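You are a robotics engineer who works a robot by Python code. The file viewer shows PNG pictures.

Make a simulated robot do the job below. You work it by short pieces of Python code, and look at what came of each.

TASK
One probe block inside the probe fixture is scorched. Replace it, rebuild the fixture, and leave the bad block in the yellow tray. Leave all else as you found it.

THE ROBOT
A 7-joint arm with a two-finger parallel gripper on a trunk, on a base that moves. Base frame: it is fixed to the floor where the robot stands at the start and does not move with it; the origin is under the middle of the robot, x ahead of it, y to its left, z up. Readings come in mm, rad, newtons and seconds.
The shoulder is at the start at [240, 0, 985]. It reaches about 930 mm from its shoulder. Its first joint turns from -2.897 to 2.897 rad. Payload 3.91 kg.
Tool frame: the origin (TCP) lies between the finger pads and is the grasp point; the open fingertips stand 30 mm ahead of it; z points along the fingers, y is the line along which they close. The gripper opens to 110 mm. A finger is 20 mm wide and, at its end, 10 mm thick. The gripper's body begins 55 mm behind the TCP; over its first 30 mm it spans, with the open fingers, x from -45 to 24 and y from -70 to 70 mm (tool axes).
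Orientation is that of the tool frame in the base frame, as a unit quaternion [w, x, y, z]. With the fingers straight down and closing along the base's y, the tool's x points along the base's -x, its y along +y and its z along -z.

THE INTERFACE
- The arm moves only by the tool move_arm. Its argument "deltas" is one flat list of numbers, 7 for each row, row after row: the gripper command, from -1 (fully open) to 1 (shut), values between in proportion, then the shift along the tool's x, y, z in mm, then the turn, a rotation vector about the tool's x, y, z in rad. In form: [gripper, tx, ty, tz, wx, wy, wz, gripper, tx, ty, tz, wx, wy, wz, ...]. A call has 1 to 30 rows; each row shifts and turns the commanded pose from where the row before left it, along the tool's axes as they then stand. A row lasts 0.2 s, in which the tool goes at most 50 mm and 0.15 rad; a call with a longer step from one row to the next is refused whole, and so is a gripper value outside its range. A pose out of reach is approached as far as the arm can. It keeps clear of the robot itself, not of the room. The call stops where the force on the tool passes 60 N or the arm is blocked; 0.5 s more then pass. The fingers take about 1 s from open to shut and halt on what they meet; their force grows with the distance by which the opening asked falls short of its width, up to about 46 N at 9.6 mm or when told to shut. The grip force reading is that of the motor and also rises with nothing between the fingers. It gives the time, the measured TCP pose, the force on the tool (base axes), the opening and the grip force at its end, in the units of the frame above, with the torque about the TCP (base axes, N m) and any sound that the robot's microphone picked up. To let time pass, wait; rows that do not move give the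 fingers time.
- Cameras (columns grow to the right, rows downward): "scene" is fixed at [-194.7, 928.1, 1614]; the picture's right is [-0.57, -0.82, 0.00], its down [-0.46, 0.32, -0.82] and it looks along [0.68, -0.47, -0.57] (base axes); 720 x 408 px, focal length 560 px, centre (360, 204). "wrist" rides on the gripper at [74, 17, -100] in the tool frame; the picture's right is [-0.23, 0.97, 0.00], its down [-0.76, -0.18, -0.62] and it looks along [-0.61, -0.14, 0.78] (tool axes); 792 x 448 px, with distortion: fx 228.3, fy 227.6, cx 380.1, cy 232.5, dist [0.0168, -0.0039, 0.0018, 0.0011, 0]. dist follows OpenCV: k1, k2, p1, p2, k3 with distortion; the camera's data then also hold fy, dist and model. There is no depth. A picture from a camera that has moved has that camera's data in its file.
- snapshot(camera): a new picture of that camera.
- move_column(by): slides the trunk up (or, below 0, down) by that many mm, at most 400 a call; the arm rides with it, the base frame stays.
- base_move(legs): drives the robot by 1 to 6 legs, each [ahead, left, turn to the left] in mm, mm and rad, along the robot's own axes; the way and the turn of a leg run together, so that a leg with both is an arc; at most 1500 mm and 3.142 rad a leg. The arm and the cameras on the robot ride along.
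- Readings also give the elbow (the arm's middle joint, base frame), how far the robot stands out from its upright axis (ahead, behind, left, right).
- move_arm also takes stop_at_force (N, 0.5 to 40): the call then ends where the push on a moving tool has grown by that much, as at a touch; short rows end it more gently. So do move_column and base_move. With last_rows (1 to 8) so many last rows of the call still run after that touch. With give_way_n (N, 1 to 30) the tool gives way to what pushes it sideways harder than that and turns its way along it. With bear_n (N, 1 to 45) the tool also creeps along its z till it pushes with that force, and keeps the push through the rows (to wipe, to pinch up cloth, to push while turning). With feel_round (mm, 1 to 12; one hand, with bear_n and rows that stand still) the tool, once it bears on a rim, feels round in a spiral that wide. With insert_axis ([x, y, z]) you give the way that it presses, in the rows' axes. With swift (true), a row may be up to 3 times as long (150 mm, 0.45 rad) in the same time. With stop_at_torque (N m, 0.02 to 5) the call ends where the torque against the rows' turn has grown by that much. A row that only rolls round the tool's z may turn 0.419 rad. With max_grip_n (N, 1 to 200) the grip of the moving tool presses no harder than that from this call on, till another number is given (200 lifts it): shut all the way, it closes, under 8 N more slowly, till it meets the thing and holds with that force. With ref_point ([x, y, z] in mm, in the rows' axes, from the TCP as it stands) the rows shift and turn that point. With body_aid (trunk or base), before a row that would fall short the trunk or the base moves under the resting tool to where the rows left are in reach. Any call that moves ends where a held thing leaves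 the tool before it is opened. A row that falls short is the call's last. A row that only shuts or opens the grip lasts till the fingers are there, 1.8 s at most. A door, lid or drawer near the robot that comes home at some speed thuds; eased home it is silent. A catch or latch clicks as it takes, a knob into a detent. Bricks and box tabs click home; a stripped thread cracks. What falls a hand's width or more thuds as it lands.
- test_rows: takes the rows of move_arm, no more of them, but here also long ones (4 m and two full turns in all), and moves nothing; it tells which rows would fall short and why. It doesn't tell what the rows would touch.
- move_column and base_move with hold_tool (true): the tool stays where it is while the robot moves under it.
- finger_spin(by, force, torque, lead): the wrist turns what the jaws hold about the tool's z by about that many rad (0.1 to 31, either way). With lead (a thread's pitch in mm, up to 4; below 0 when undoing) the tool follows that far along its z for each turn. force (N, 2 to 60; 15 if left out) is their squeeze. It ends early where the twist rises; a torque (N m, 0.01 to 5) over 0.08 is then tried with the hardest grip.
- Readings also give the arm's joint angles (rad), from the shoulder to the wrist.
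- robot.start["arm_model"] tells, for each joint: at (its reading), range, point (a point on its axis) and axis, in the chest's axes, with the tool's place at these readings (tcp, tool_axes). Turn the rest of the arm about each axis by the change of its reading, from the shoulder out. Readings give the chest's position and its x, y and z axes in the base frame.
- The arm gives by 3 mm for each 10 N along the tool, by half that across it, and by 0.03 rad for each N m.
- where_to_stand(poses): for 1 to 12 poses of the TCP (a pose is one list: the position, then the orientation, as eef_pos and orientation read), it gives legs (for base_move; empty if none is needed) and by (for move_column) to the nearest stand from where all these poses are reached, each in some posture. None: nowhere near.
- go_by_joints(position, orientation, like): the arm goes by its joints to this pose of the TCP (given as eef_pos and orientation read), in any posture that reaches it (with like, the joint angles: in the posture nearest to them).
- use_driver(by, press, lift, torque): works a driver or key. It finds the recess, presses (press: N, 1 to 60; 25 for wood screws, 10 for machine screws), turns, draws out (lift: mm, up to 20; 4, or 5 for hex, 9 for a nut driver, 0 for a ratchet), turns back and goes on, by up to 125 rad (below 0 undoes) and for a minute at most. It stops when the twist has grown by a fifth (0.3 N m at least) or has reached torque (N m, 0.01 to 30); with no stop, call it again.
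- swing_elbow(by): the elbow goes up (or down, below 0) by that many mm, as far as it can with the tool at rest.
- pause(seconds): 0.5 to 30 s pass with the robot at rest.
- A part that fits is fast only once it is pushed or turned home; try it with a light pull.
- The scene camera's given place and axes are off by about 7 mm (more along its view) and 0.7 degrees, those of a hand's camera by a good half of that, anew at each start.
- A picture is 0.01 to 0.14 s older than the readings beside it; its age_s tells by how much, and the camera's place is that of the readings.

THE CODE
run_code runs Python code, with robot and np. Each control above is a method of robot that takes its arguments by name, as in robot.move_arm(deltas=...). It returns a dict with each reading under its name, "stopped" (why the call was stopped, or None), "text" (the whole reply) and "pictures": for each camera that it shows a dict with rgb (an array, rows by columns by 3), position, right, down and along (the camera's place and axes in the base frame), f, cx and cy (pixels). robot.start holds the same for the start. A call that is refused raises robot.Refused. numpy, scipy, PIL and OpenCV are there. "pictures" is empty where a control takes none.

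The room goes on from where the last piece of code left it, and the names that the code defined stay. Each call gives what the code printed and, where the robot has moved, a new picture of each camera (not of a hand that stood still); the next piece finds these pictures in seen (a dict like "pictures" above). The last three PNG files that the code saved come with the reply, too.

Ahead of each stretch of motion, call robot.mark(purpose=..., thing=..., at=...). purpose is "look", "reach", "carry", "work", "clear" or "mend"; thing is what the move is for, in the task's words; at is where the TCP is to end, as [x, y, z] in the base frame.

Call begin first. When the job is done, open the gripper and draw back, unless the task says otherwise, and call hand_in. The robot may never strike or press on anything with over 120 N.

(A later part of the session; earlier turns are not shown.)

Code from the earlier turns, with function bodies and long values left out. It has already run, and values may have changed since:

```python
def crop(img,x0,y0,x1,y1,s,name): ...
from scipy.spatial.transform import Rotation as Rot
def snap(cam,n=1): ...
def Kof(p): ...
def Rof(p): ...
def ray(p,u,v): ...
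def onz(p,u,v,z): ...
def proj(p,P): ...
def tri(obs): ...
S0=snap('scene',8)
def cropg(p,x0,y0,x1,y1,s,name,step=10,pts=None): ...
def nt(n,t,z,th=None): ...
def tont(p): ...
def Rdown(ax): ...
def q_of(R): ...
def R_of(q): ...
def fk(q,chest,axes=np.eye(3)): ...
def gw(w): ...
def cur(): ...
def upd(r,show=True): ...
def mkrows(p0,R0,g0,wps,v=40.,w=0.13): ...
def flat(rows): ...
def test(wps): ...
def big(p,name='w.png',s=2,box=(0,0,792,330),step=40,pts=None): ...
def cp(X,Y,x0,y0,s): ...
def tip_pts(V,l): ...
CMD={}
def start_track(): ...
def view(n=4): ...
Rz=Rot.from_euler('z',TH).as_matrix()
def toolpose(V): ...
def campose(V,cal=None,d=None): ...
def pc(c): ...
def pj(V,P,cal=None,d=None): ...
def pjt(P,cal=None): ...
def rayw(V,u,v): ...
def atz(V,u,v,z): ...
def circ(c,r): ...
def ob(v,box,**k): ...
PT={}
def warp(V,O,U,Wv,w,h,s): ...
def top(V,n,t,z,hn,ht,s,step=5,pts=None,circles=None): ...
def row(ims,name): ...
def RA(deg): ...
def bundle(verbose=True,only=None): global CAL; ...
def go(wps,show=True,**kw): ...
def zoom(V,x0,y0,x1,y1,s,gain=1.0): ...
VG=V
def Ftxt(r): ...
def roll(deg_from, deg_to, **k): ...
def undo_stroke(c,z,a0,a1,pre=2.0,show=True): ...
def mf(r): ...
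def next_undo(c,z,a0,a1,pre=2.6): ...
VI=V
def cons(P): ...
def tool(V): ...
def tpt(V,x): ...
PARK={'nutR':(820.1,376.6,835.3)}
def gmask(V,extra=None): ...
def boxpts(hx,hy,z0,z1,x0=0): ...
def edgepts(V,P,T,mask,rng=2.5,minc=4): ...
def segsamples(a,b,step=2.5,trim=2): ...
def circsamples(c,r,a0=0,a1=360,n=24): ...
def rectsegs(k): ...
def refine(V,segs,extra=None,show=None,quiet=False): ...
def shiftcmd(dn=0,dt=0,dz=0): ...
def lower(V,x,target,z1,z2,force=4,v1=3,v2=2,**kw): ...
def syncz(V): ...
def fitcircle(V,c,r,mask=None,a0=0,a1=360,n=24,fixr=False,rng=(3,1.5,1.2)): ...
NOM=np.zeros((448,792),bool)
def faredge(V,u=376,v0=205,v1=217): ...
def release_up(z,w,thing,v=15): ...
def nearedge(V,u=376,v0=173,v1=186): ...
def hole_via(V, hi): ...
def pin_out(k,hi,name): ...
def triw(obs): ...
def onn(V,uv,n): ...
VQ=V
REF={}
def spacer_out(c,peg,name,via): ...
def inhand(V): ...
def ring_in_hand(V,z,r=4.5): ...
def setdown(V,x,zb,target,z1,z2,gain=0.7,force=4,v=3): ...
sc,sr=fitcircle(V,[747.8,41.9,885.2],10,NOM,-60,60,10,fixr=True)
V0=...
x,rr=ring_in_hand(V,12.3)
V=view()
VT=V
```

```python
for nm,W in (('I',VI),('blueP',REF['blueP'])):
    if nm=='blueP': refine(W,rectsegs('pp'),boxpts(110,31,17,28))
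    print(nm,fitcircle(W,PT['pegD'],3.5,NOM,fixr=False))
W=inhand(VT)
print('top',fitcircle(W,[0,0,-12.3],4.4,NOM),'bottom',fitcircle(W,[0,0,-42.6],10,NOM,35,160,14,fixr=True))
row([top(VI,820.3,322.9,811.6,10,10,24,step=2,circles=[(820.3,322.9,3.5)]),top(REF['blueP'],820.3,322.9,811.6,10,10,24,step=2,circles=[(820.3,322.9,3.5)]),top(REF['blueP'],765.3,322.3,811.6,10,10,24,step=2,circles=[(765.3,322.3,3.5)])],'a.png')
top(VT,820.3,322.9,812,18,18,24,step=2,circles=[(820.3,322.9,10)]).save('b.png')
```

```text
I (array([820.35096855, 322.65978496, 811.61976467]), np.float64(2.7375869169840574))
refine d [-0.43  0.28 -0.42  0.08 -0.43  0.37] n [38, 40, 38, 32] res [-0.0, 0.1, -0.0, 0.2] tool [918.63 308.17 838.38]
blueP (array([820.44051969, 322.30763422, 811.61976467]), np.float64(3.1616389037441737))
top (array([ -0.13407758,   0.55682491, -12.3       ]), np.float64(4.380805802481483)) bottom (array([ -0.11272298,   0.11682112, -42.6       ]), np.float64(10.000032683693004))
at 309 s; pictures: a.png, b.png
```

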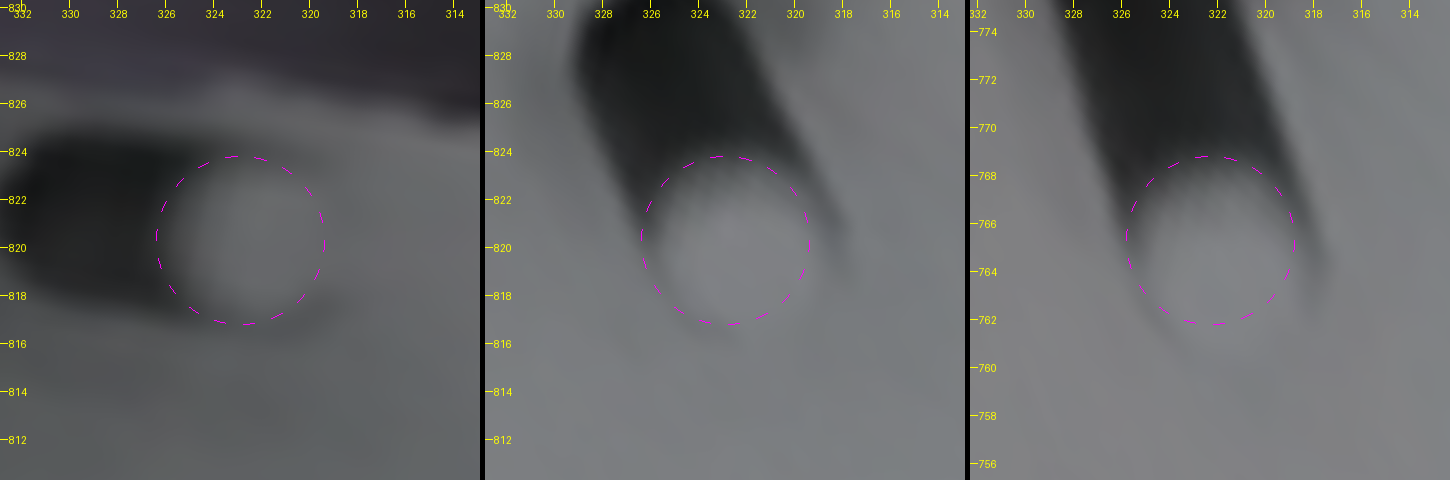

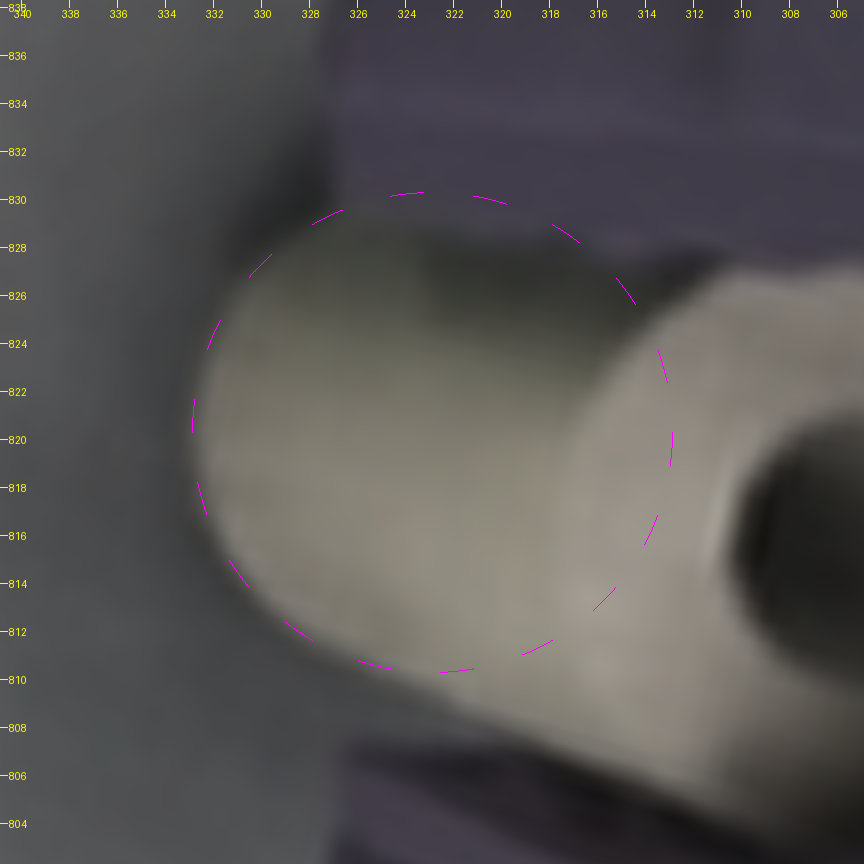

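```python
c=tont(CMD['p']);c2=c[:2]+np.array([0.5,-0.4])
r=go([dict(p=nt(*c2,c[2]+0.6),v=1),dict(p=nt(*c2,841),v=2)],stop_at_force=7)
V=view();refine(V,rectsegs('pp'),boxpts(11,11,10,44));PARK['spR']=tuple(tool(V)[0]);VT=V
g=lambda a:cp(*a,420,30,7);q=lambda a:cp(*a,255,100,8)
for nm,a,b in(('a',(1269,256),(113,216)),('b',(1166,440),(241,178)),('c',(911,226),(275,538)),('d',(835,414),(392,510))):
    X,e=triw([(VG,g(a)),(VQ,q(b))]);print(nm,X.round(1),e);PT['pg_'+nm]=X
for nm,a in(('a',(584,203)),('b',(522,387)),('c',(220,172)),('d',(182,364))):
    PT['ca_'+nm]=atz(VG,*g(a),np.mean([PT['pg_'+k][2] for k in 'abcd']));print(nm,PT['ca_'+nm].round(1))
```

```text
t 311.5 nt [820.28 321.85 845.  ] tilt [-1.5  1.3] az 90.58 F [0.3, -0.7, 0.6] T [0.01, 0.01, -0.05] w 19.3 gf 17.6 stop stopped in row 9: the force on the tool changed by as much as was asked; the commanded pose now lies on the row's line, as far along as the tool got {}
   err [-1.35 -0.28  0.  ] [1.5 1.3 4.9] q [0.639, 1.836, -1.531, 2.176, -1.33, 1.454, -0.215]
refine d [0.3  0.01 0.31 0.11 0.   0.16] n [41, 33, 6, 42] res [0.1, -0.1, 0.5, -0.1] tool [820.49 322.43 845.29]
a [676.2 171.9 852.7] [array([-1.2,  0.9]), array([-0.9, -0.1])]
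b [689.6 172.1 852.7] [array([-0.4,  0.3]), array([-0.3, -0.1])]
c [676.3 140.2 852.9] [array([-1.1,  1. ]), array([-0.8, -0.1])]
d [689.8 140.5 853.7] [array([-0.7,  0.6]), array([-0.6, -0.1])]
a [676.2 112.2 853. ]
b [689.5 112.2 853. ]
c [676.3  80.8 853. ]
d [689.9  81.1 853. ]
at 312 s; pictures: scene, wrist
```

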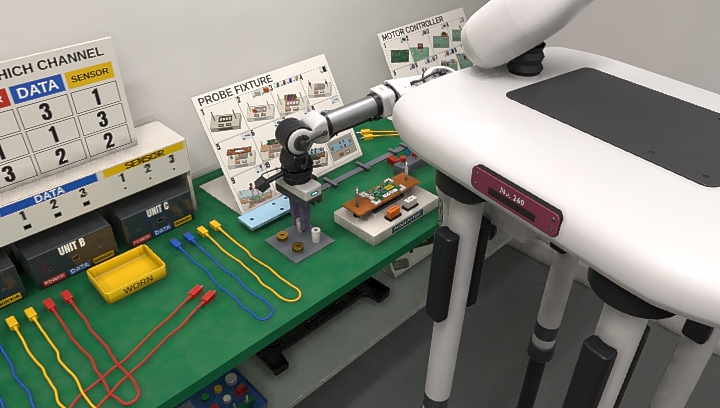

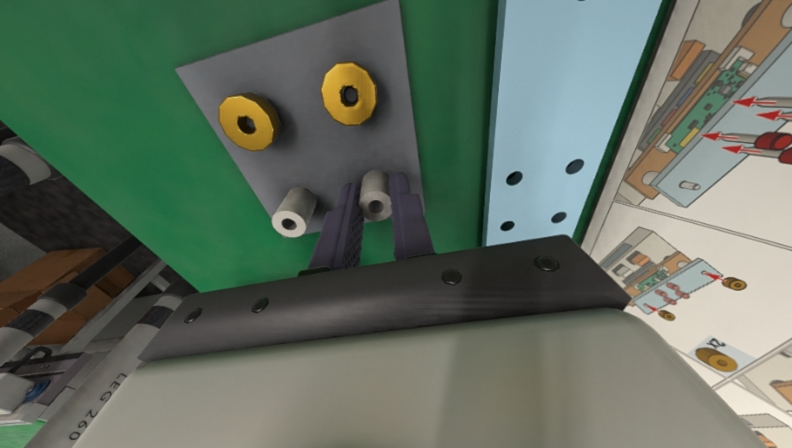

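```python
syncz(V);shiftcmd(-0.5,0,0)
release_up(876,32,'right spacer')
robot.mark(purpose='reach',thing='brown plate with the board',at=list(nt(747.2,127.1,876)))
go([dict(p=nt(812,305,925),v=40,g=gw(70)),dict(p=nt(790,250,952),v=40),dict(p=nt(752,145,950),v=42),dict(p=nt(747.2,127.1,925),v=18),dict(p=nt(747.2,127.1,900),v=12)])
V=view();VU=V;cropg(V,230,0,480,290,4.5,'a.png',10)
top(V,747,135,856.5,40,85,9,step=10).save('b.png')
```

```text
t 315.9 nt [747.19 127.68 901.2 ] tilt [-1.5  1.3] az 90.58 F [0.7, -0.1, 0.4] T [0.01, 0.01, 0.02] w 69.9 gf 0.0 stop None {}
   err [-0.01  0.58  1.2 ] [1.5 1.3 4.9] q [1.323, 1.773, -1.258, 2.386, -1.206, 1.63, -0.637]
at 316 s; pictures: scene, wrist, a.png, b.png
```

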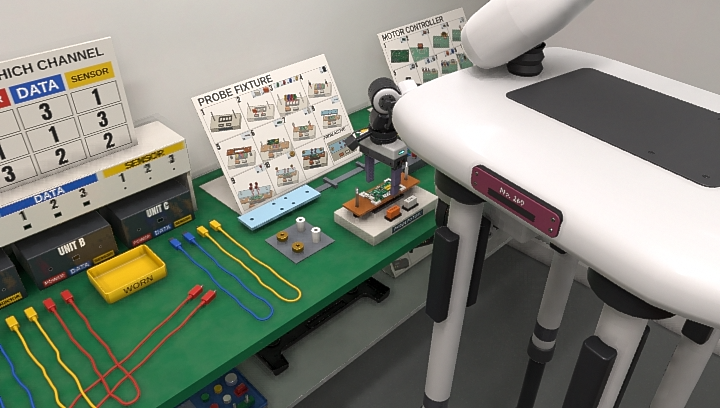

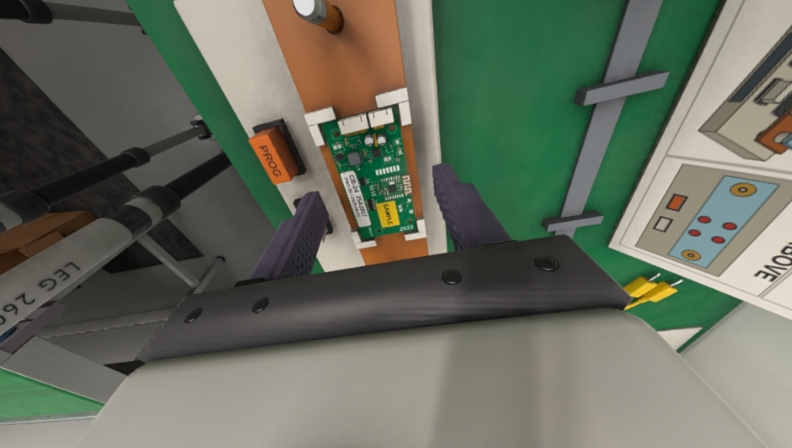

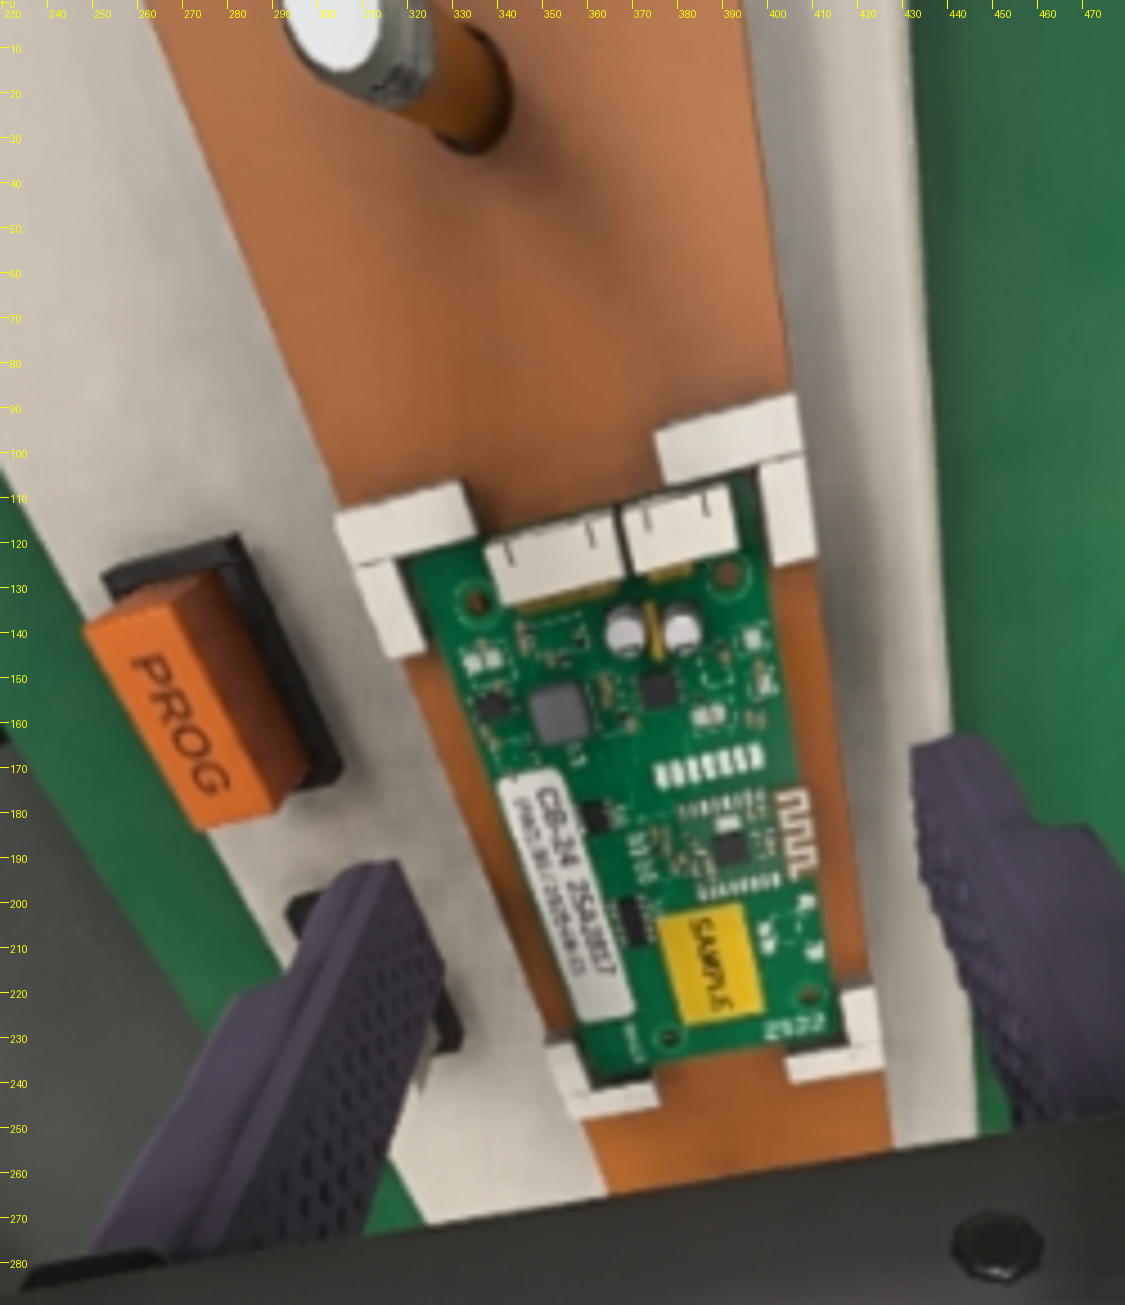

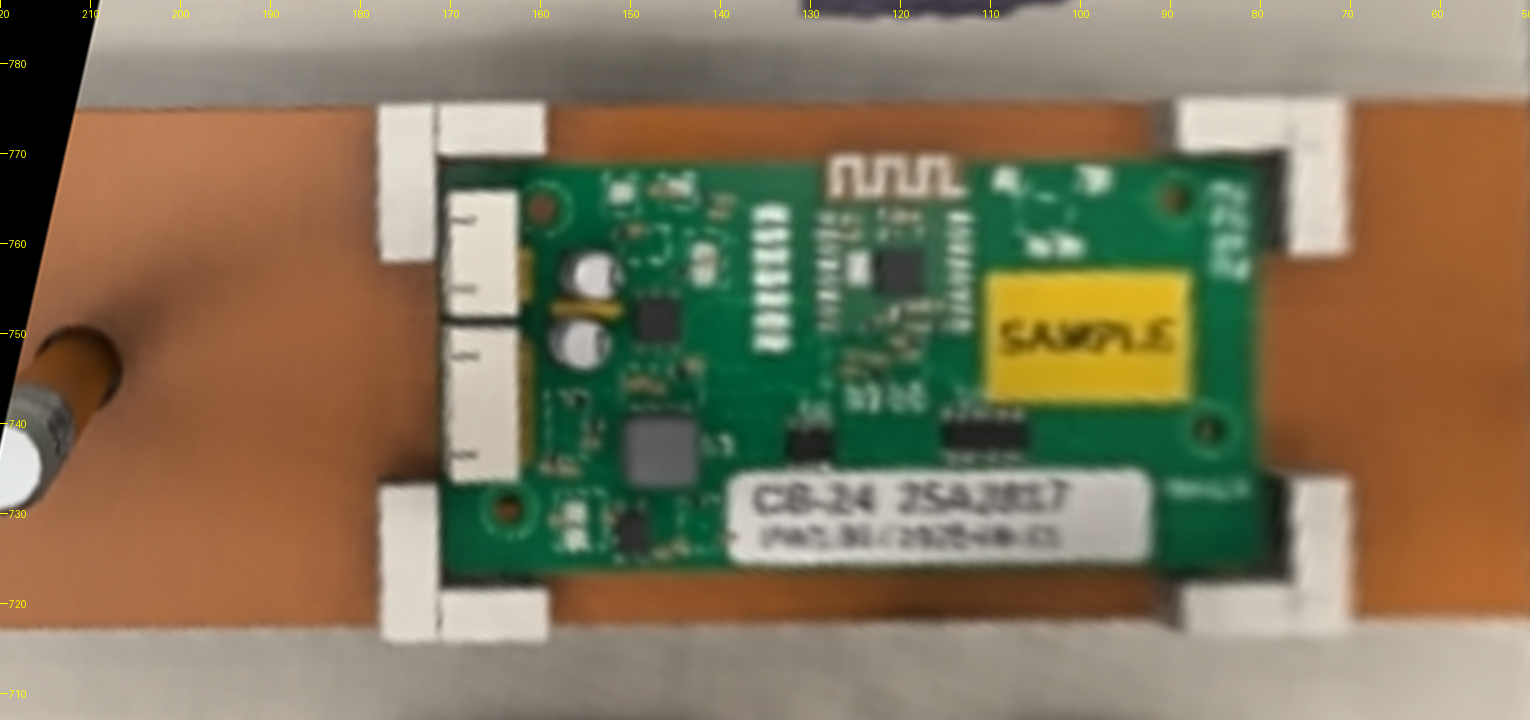

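```python
c=np.array([746.9,126.9])
r=go([dict(p=nt(*c,875.8),v=8)],stop_at_force=6);assert not r['stopped']
r=go([dict(g=1)],max_grip_n=30)
REF['brown0']=view()
robot.mark(purpose='carry',thing='brown plate with the board to its rest',at=list(nt(921,78,838)))
r=go([dict(p=nt(*c,939),v=5)],stop_at_force=8)
V=REF['brown1']=view();big(V)
```

```text
t 317.3 nt [748.9 127.6 876.4] tilt [-1.5  1.3] az 90.58 F [-0.3, -0.1, 1.0] T [0.02, -0.01, 0.01] w 69.9 gf 0.0 stop None {}
   err [2.  0.7 0.6] [1.5 1.3 4.9] q [1.323, 1.749, -1.325, 2.41, -1.271, 1.599, -0.63]
t 318.6 nt [748.9 127.6 876.3] tilt [-1.5  1.3] az 90.58 F [-0.7, 0.3, 0.2] T [0.0, 0.01, 0.0] w 56.9 gf 27.4 stop None {}
   err [2.  0.7 0.5] [1.5 1.3 4.9] q [1.323, 1.749, -1.325, 2.41, -1.271, 1.599, -0.63]
   >> {'mean force: [-0.02, -0.07, 0.15]'}
t 321.7 nt [747.29 127.66 939.7 ] tilt [-1.5  1.3] az 90.58 F [-0.9, 0.0, -1.6] T [-0.03, -0.01, 0.02] w 56.9 gf 27.0 stop None {}
   err [0.39 0.76 0.7 ] [1.5 1.3 4.9] q [1.325, 1.813, -1.159, 2.339, -1.108, 1.682, -0.651]
at 322 s; pictures: scene, wrist, w.png
```

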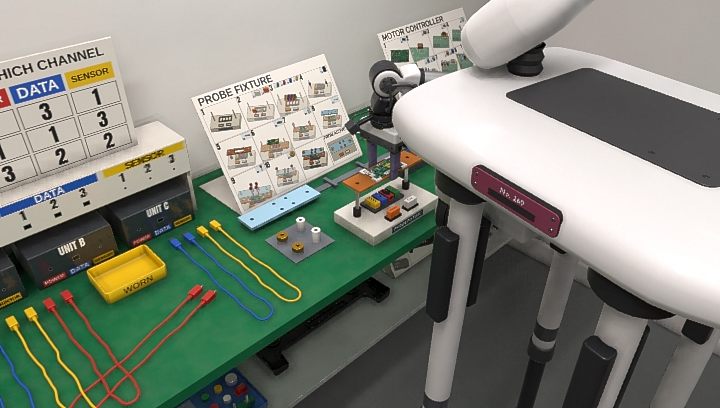

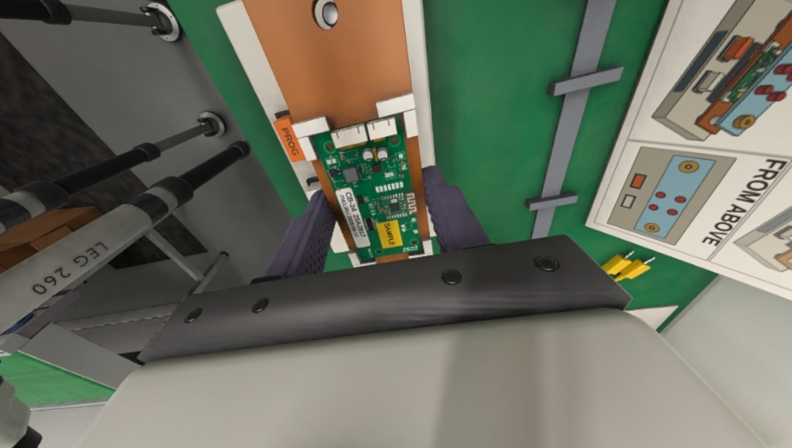

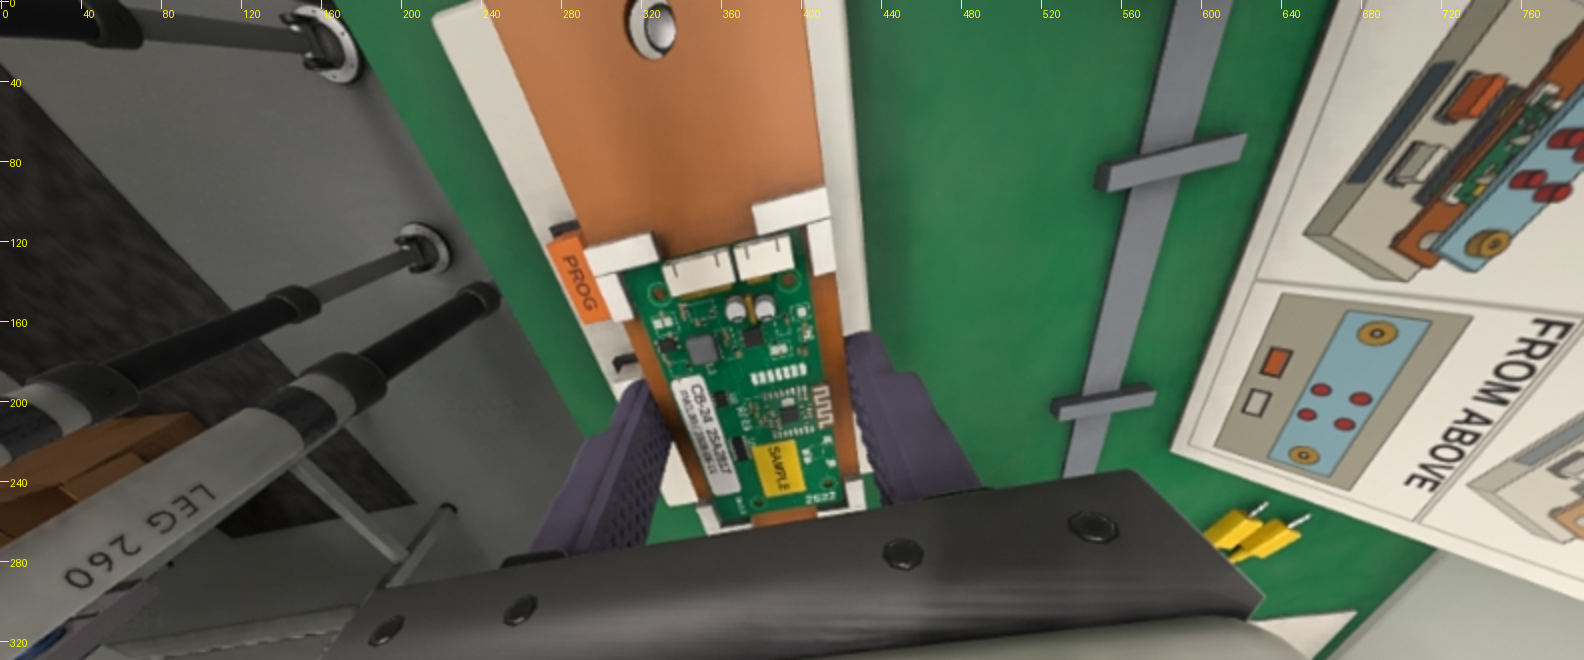

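```python
shiftcmd(0.5,0.6,0.5)
go([dict(p=nt(752,126,949),v=10),dict(p=nt(775,120,951),v=23),dict(p=nt(860,97,935),v=30),dict(p=nt(910,84,895),v=23),dict(p=nt(921,81,868),v=15),dict(p=nt(921,81,848),v=10)])
V=view(2);VV=V;big(V)
r=go([dict(p=nt(921,81,833),v=3)],stop_at_force=4)
V=view();REF['brownP']=V;print(tool(V)[0])
S1=snap('scene',6);cropg(S1,330,160,440,250,10,'b.png',10)
```

```text
t 324.9 nt [919.86  80.85 847.4 ] tilt [-1.5  1.3] az 90.58 F [0.1, -0.5, -0.8] T [-0.03, 0.01, -0.01] w 56.9 gf 27.6 stop None {}
   err [-1.14 -0.15 -0.6 ] [1.5 1.3 4.9] q [1.019, 1.707, -1.508, 1.841, -1.422, 1.593, -0.916]
t 326.6 nt [920.63  82.44 838.5 ] tilt [-1.5  1.3] az 90.58 F [0.5, 0.0, 0.1] T [-0.04, 0.02, 0.05] w 56.9 gf 26.9 stop stopped in row 5: the force on the tool changed by as much as was asked; the commanded pose now lies on the row's line, as far along as the tool got {}
   err [-0.37  1.44  0.  ] [1.5 1.3 4.9] q [1.021, 1.696, -1.525, 1.847, -1.438, 1.581, -0.915]
[920.17442255  81.79912053 838.48934446]
at 327 s; pictures: scene, wrist, w.png, b.png
```

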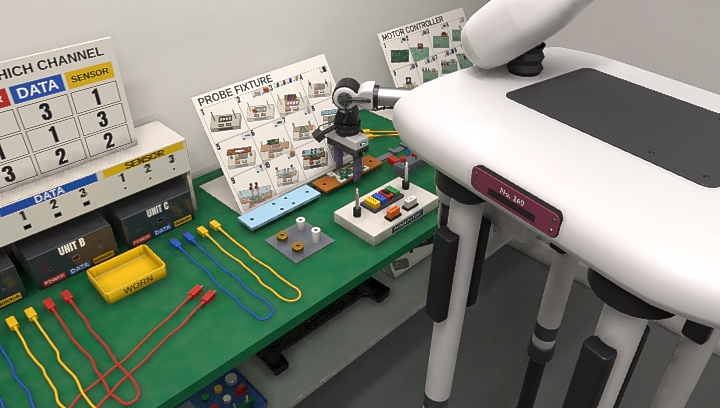

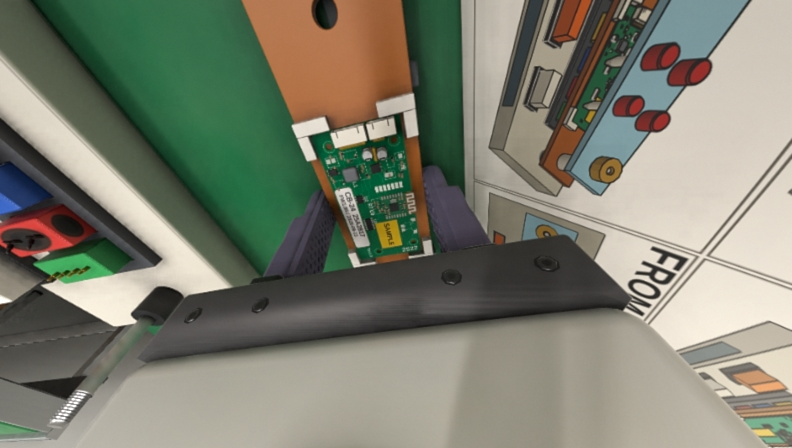

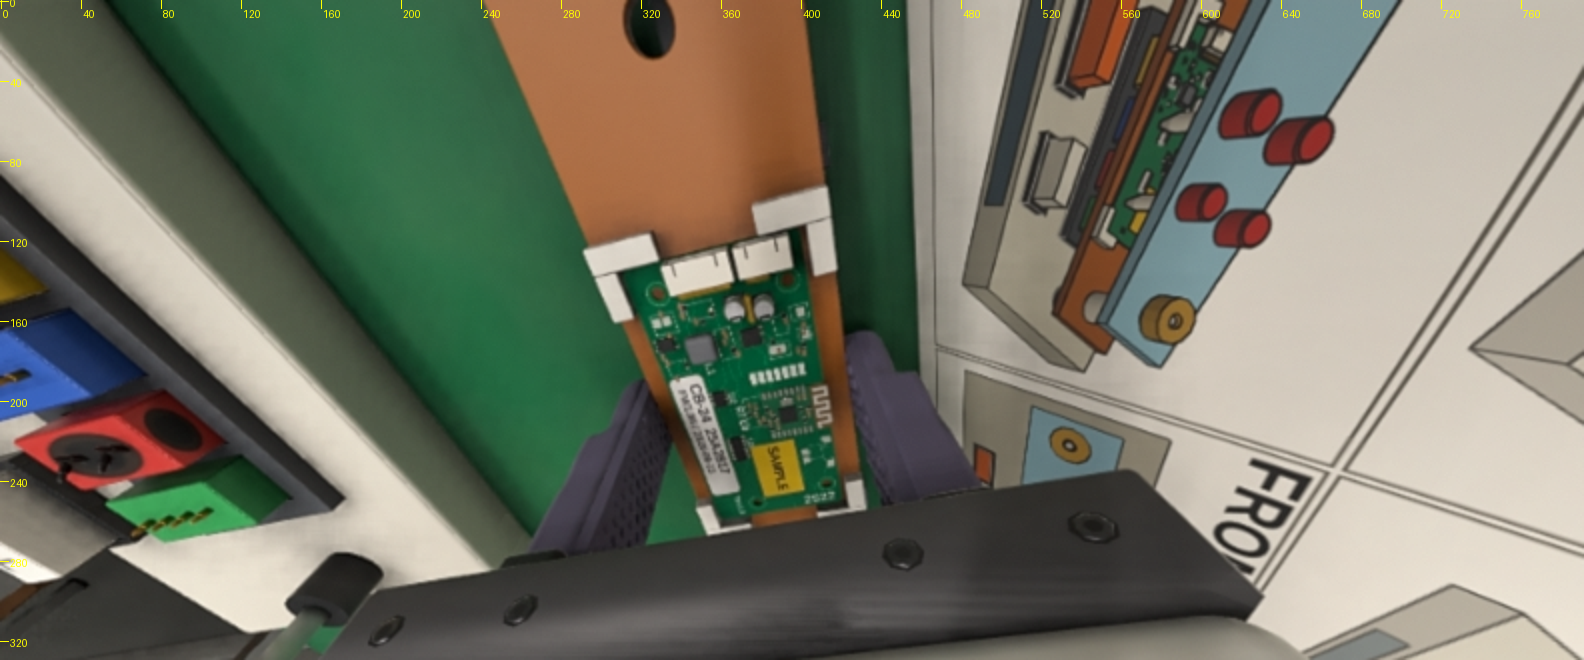

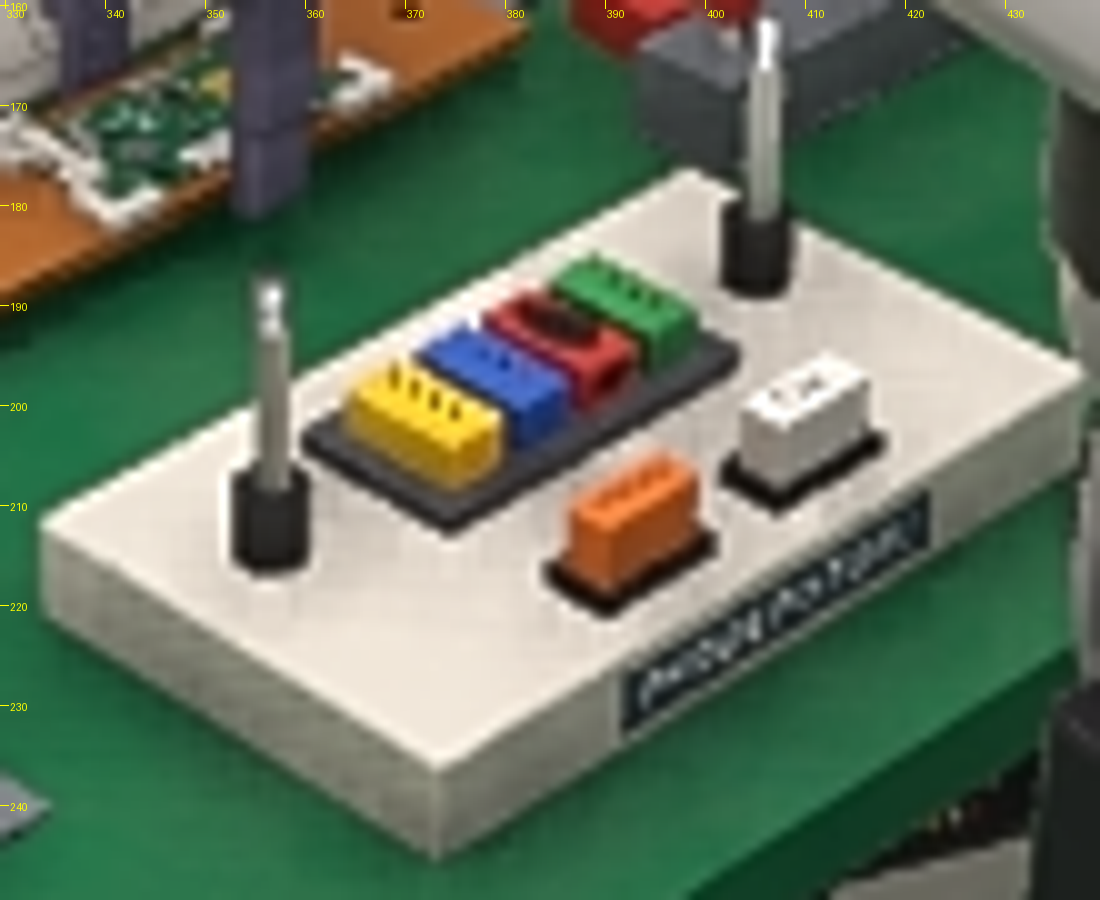

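```python
PARK['brown']=tuple(tool(V)[0]);syncz(V);shiftcmd(-0.5,0.3,0)
release_up(868,66,'brown plate')
robot.mark(purpose='reach',thing='scorched probe block',at=list(nt(747.2,115,867)))
go([dict(p=nt(890,88,900),v=35,g=gw(50)),dict(p=nt(790,108,915),v=40),dict(p=nt(750,115,908),v=22),dict(p=nt(747.2,115,890),v=9)])
V=view();VW=V;cropg(V,250,40,480,280,5.5,'a.png',10)
top(V,747,130,847,35,65,11,step=5).save('b.png')
```

```text
t 330.4 nt [748.43 115.01 889.9 ] tilt [1.3 1.5] az 90.26 F [-0.3, -0.4, 0.8] T [-0.01, -0.03, -0.01] w 50.3 gf 0.1 stop None {}
   err [ 1.23  0.01 -0.1 ] [ 1.3 -1.5 -0.8] q [1.358, 1.754, -1.286, 2.389, -1.239, 1.623, -0.672]
at 330 s; pictures: scene, wrist, a.png, b.png
```

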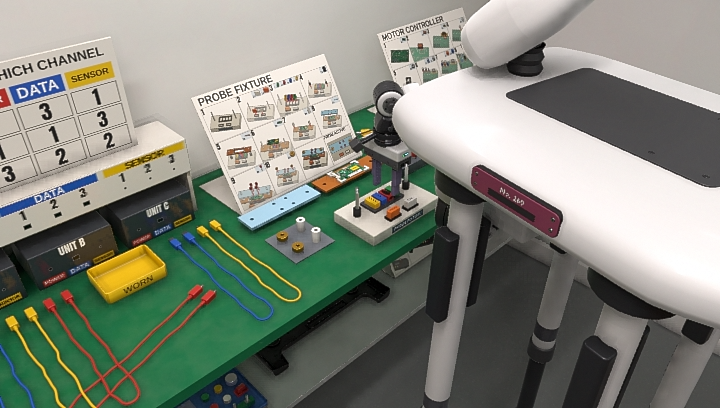

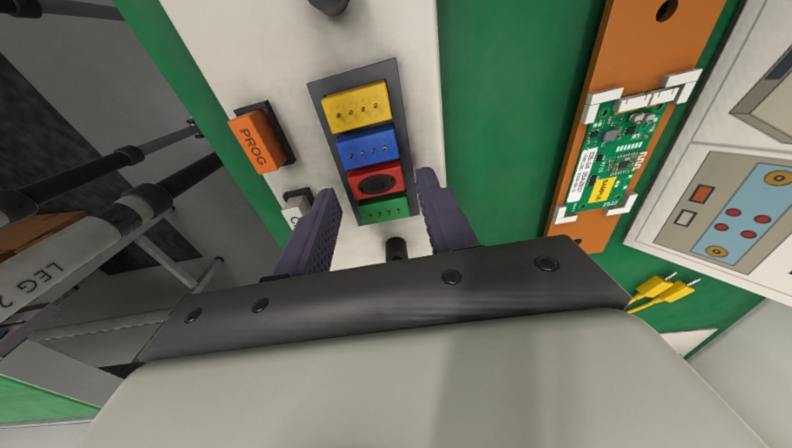

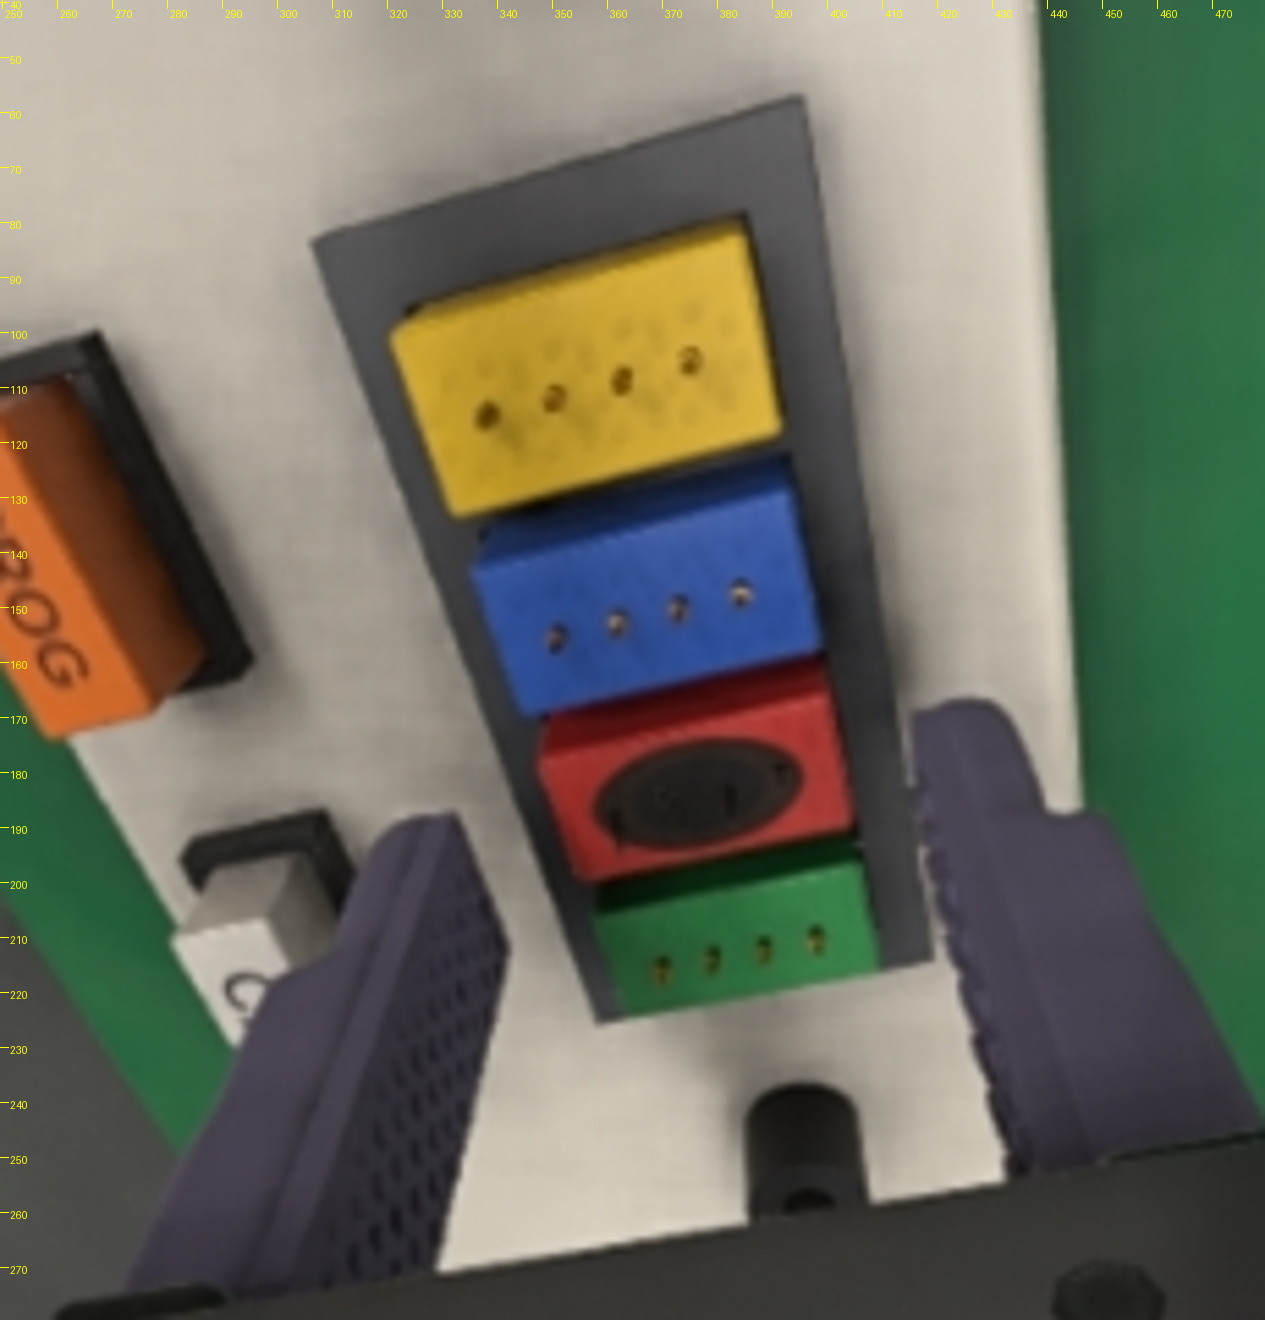

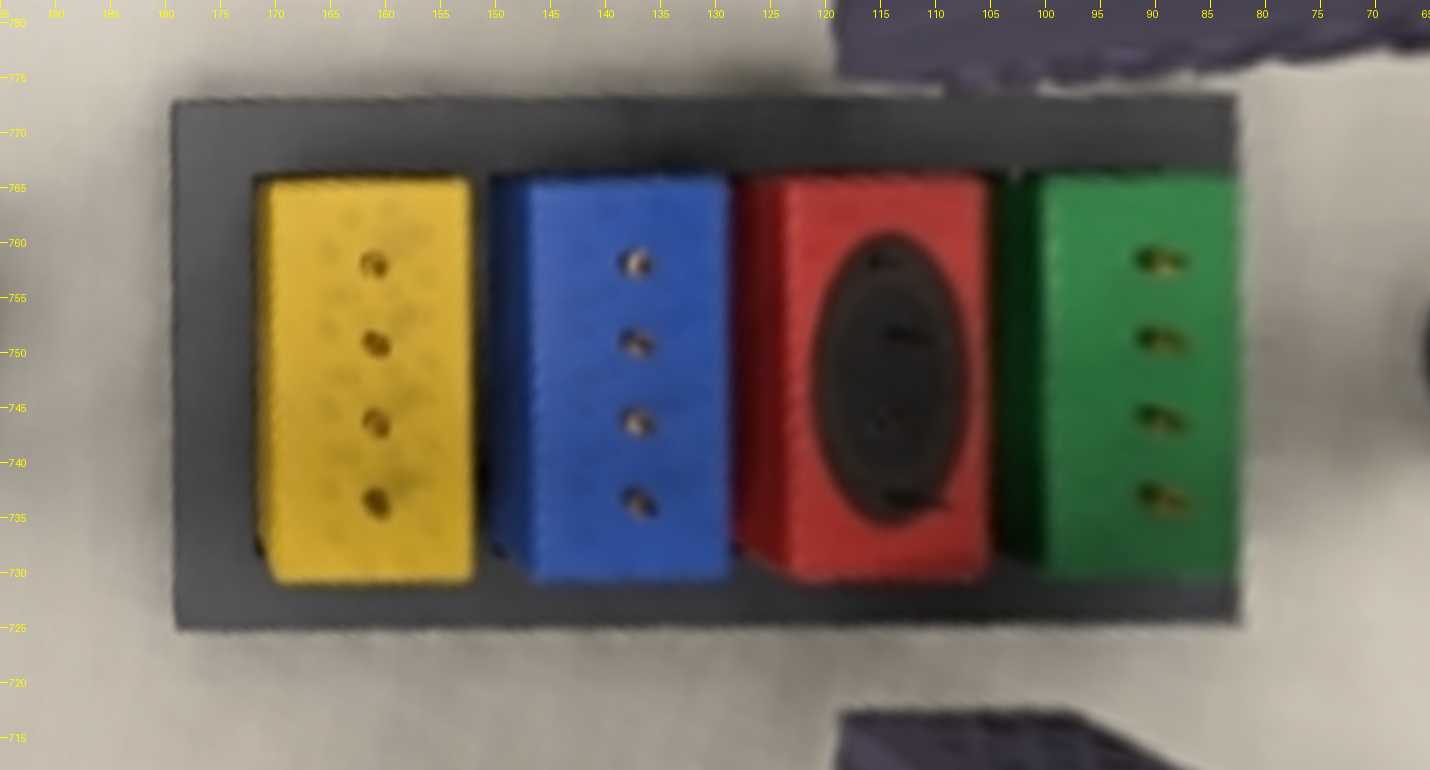

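```python
d=np.array([747.6,114.4])-tpt(V,[0,0,30])[:2];print(tool(V)[0],d)
c=tont(CMD['p'])[:2]+0.6*d
r=go([dict(p=nt(*c,866.5),v=8,g=gw(46))],stop_at_force=6);assert not r['stopped']
r=go([dict(g=1)],max_grip_n=40)
V=REF['blk0']=view();cropg(V,290,90,460,270,5,'a.png',10);print(tool(V)[0])
robot.mark(purpose='work',thing='scorched probe block',at=list(nt(*c,890)))
r=go([dict(p=nt(*c,879),v=2.5)],stop_at_force=20)
V=REF['blk1']=view();cropg(V,290,90,460,270,5,'b.png',10);print(tool(V)[0])
```

```text
[747.88484293 114.85088177 890.30396525] [-0.32653126 -0.48290106]
t 331.7 nt [746.21 115.07 866.9 ] tilt [1.3 1.5] az 90.26 F [0.8, -0.4, 2.0] T [-0.03, -0.03, 0.01] w 46.3 gf 0.0 stop None {}
   err [-0.79  0.36  0.4 ] [ 1.3 -1.5 -0.8] q [1.361, 1.73, -1.349, 2.412, -1.3, 1.595, -0.667]
t 332.7 nt [746.72 115.09 867.  ] tilt [ 1.5 -1.3] az 90.26 F [-0.2, -1.1, 3.9] T [-0.01, 0.03, 0.03] w 34.7 gf 36.6 stop None {}
   err [-0.28  0.38  0.5 ] [-1.5 -1.3 -0.8] q [1.36, 1.731, -1.349, 2.41, -1.3, 1.595, -0.667]
   >> {'mean force: [0.84, -0.09, 3.17]'}
[746.34590301 114.72033473 866.96083468]
t 334.2 nt [748.11 113.64 878.2 ] tilt [ 1.5 -1.3] az 90.26 F [-0.3, -0.1, -0.8] T [-0.01, 0.01, 0.01] w 34.7 gf 36.6 stop None {}
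   err [ 1.1  -1.07 -0.8 ] [-1.5 -1.3 -0.8] q [1.36, 1.742, -1.319, 2.4, -1.271, 1.609, -0.672]
[747.70798974 113.63115204 878.23945248]
at 334 s; pictures: scene, wrist, a.png, b.png
```

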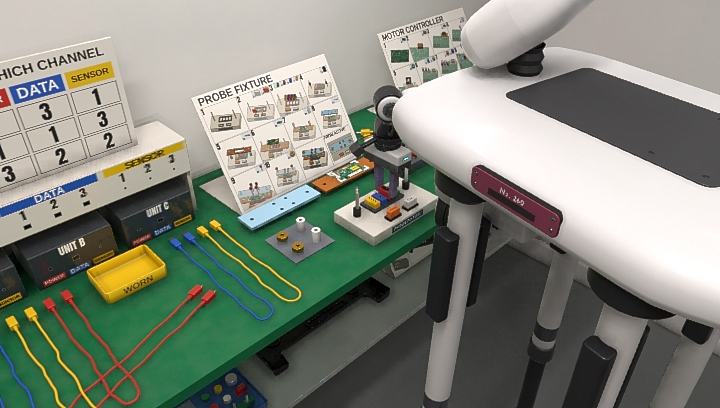

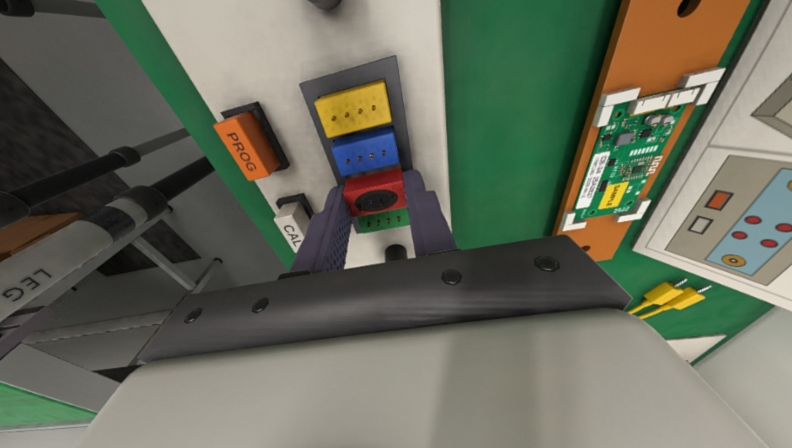

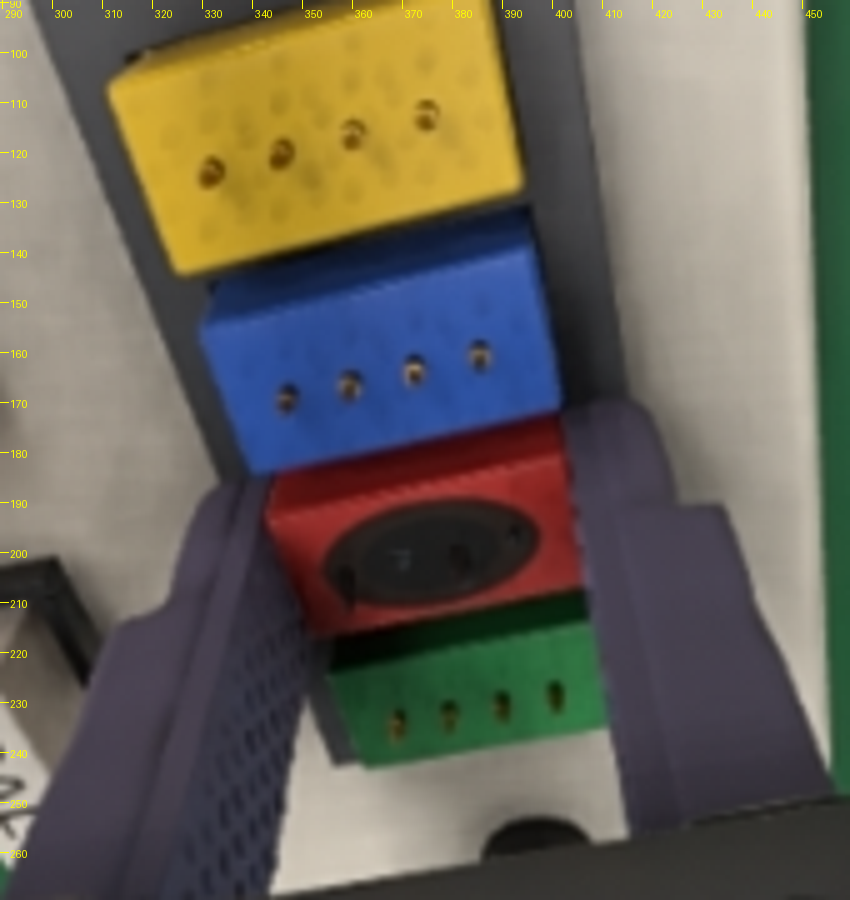

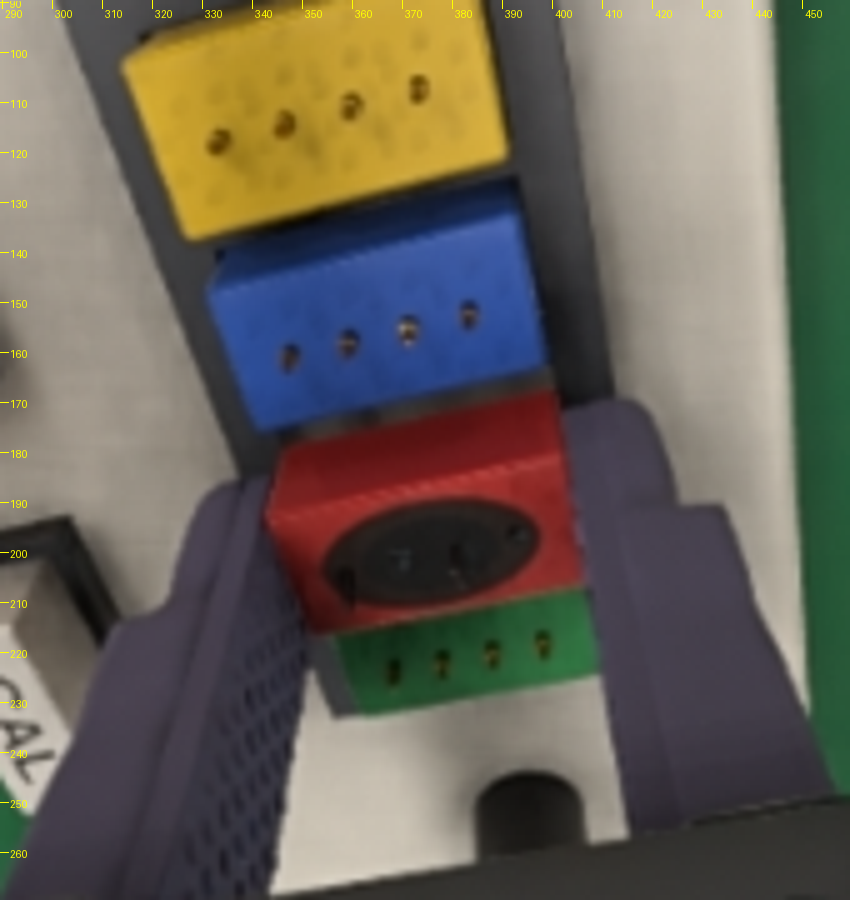

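```python
SP=[(PT['pp_a'],cp(1059,202,0,190,4)),(PT['pp_b'],cp(1213,120,0,190,4)),(PT['pp_c'],cp(1186,293,0,190,4)),(PT['pp_d'],cp(480,603,255,140,6)),
    (PT['bl_a'],cp(314,738,320,110,8)),(PT['bl_b'],cp(177,655,320,110,8)),(PT['bl_c'],cp(807,458,320,110,8)),
    (PT['postL'],cp(296,617,320,110,8)),(PT['postR'],cp(696,405,320,110,8)),(PT['h1'],cp(752,386,320,110,8)),(PT['h2'],cp(838,342,320,110,8)),
    (np.array([964.76,389.7,805.05]),cp(969,100,0,190,4)),(np.array([974.2,-28.1,808]),cp(341,352,320,110,8))]
# which peg-plate corner is which: pick by nearest prediction
def scam(x):
    p=dict(S0);R=Rot.from_rotvec(x[3:]/1000).as_matrix()@Rot.from_matrix(Rof(S0)).as_matrix();p['position']=S0['position']+x[:3];p['right'],p['down'],p['along']=R.T;return p
for P,uv in SP: print(np.round(proj(S0,Rz@P)[0]-.5,1),np.round(uv,1))
cropg(S0,0,110,220,320,6,'a.png',10)
```

```text
[289.8 268. ] [264.2 240. ]
[258.4 244.6] [302.8 219.5]
[328.8 244.9] [296.  262.8]
[297.  223.8] [334.5 240. ]
[352.5 205.8] [358.8 201.8]
[335.  195.6] [341.6 191.4]
[413.7 171.8] [420.4 166.8]
[350.  191.9] [356.5 186.6]
[399.7 165.3] [406.5 160.1]
[396.3 167.9] [413.5 157.8]
[407.3 162. ] [424.2 152.2]
[236.5 219.6] [241.8 214.5]
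[356.7 157.8] [362.1 153.5]
at 334 s; pictures: a.png
```

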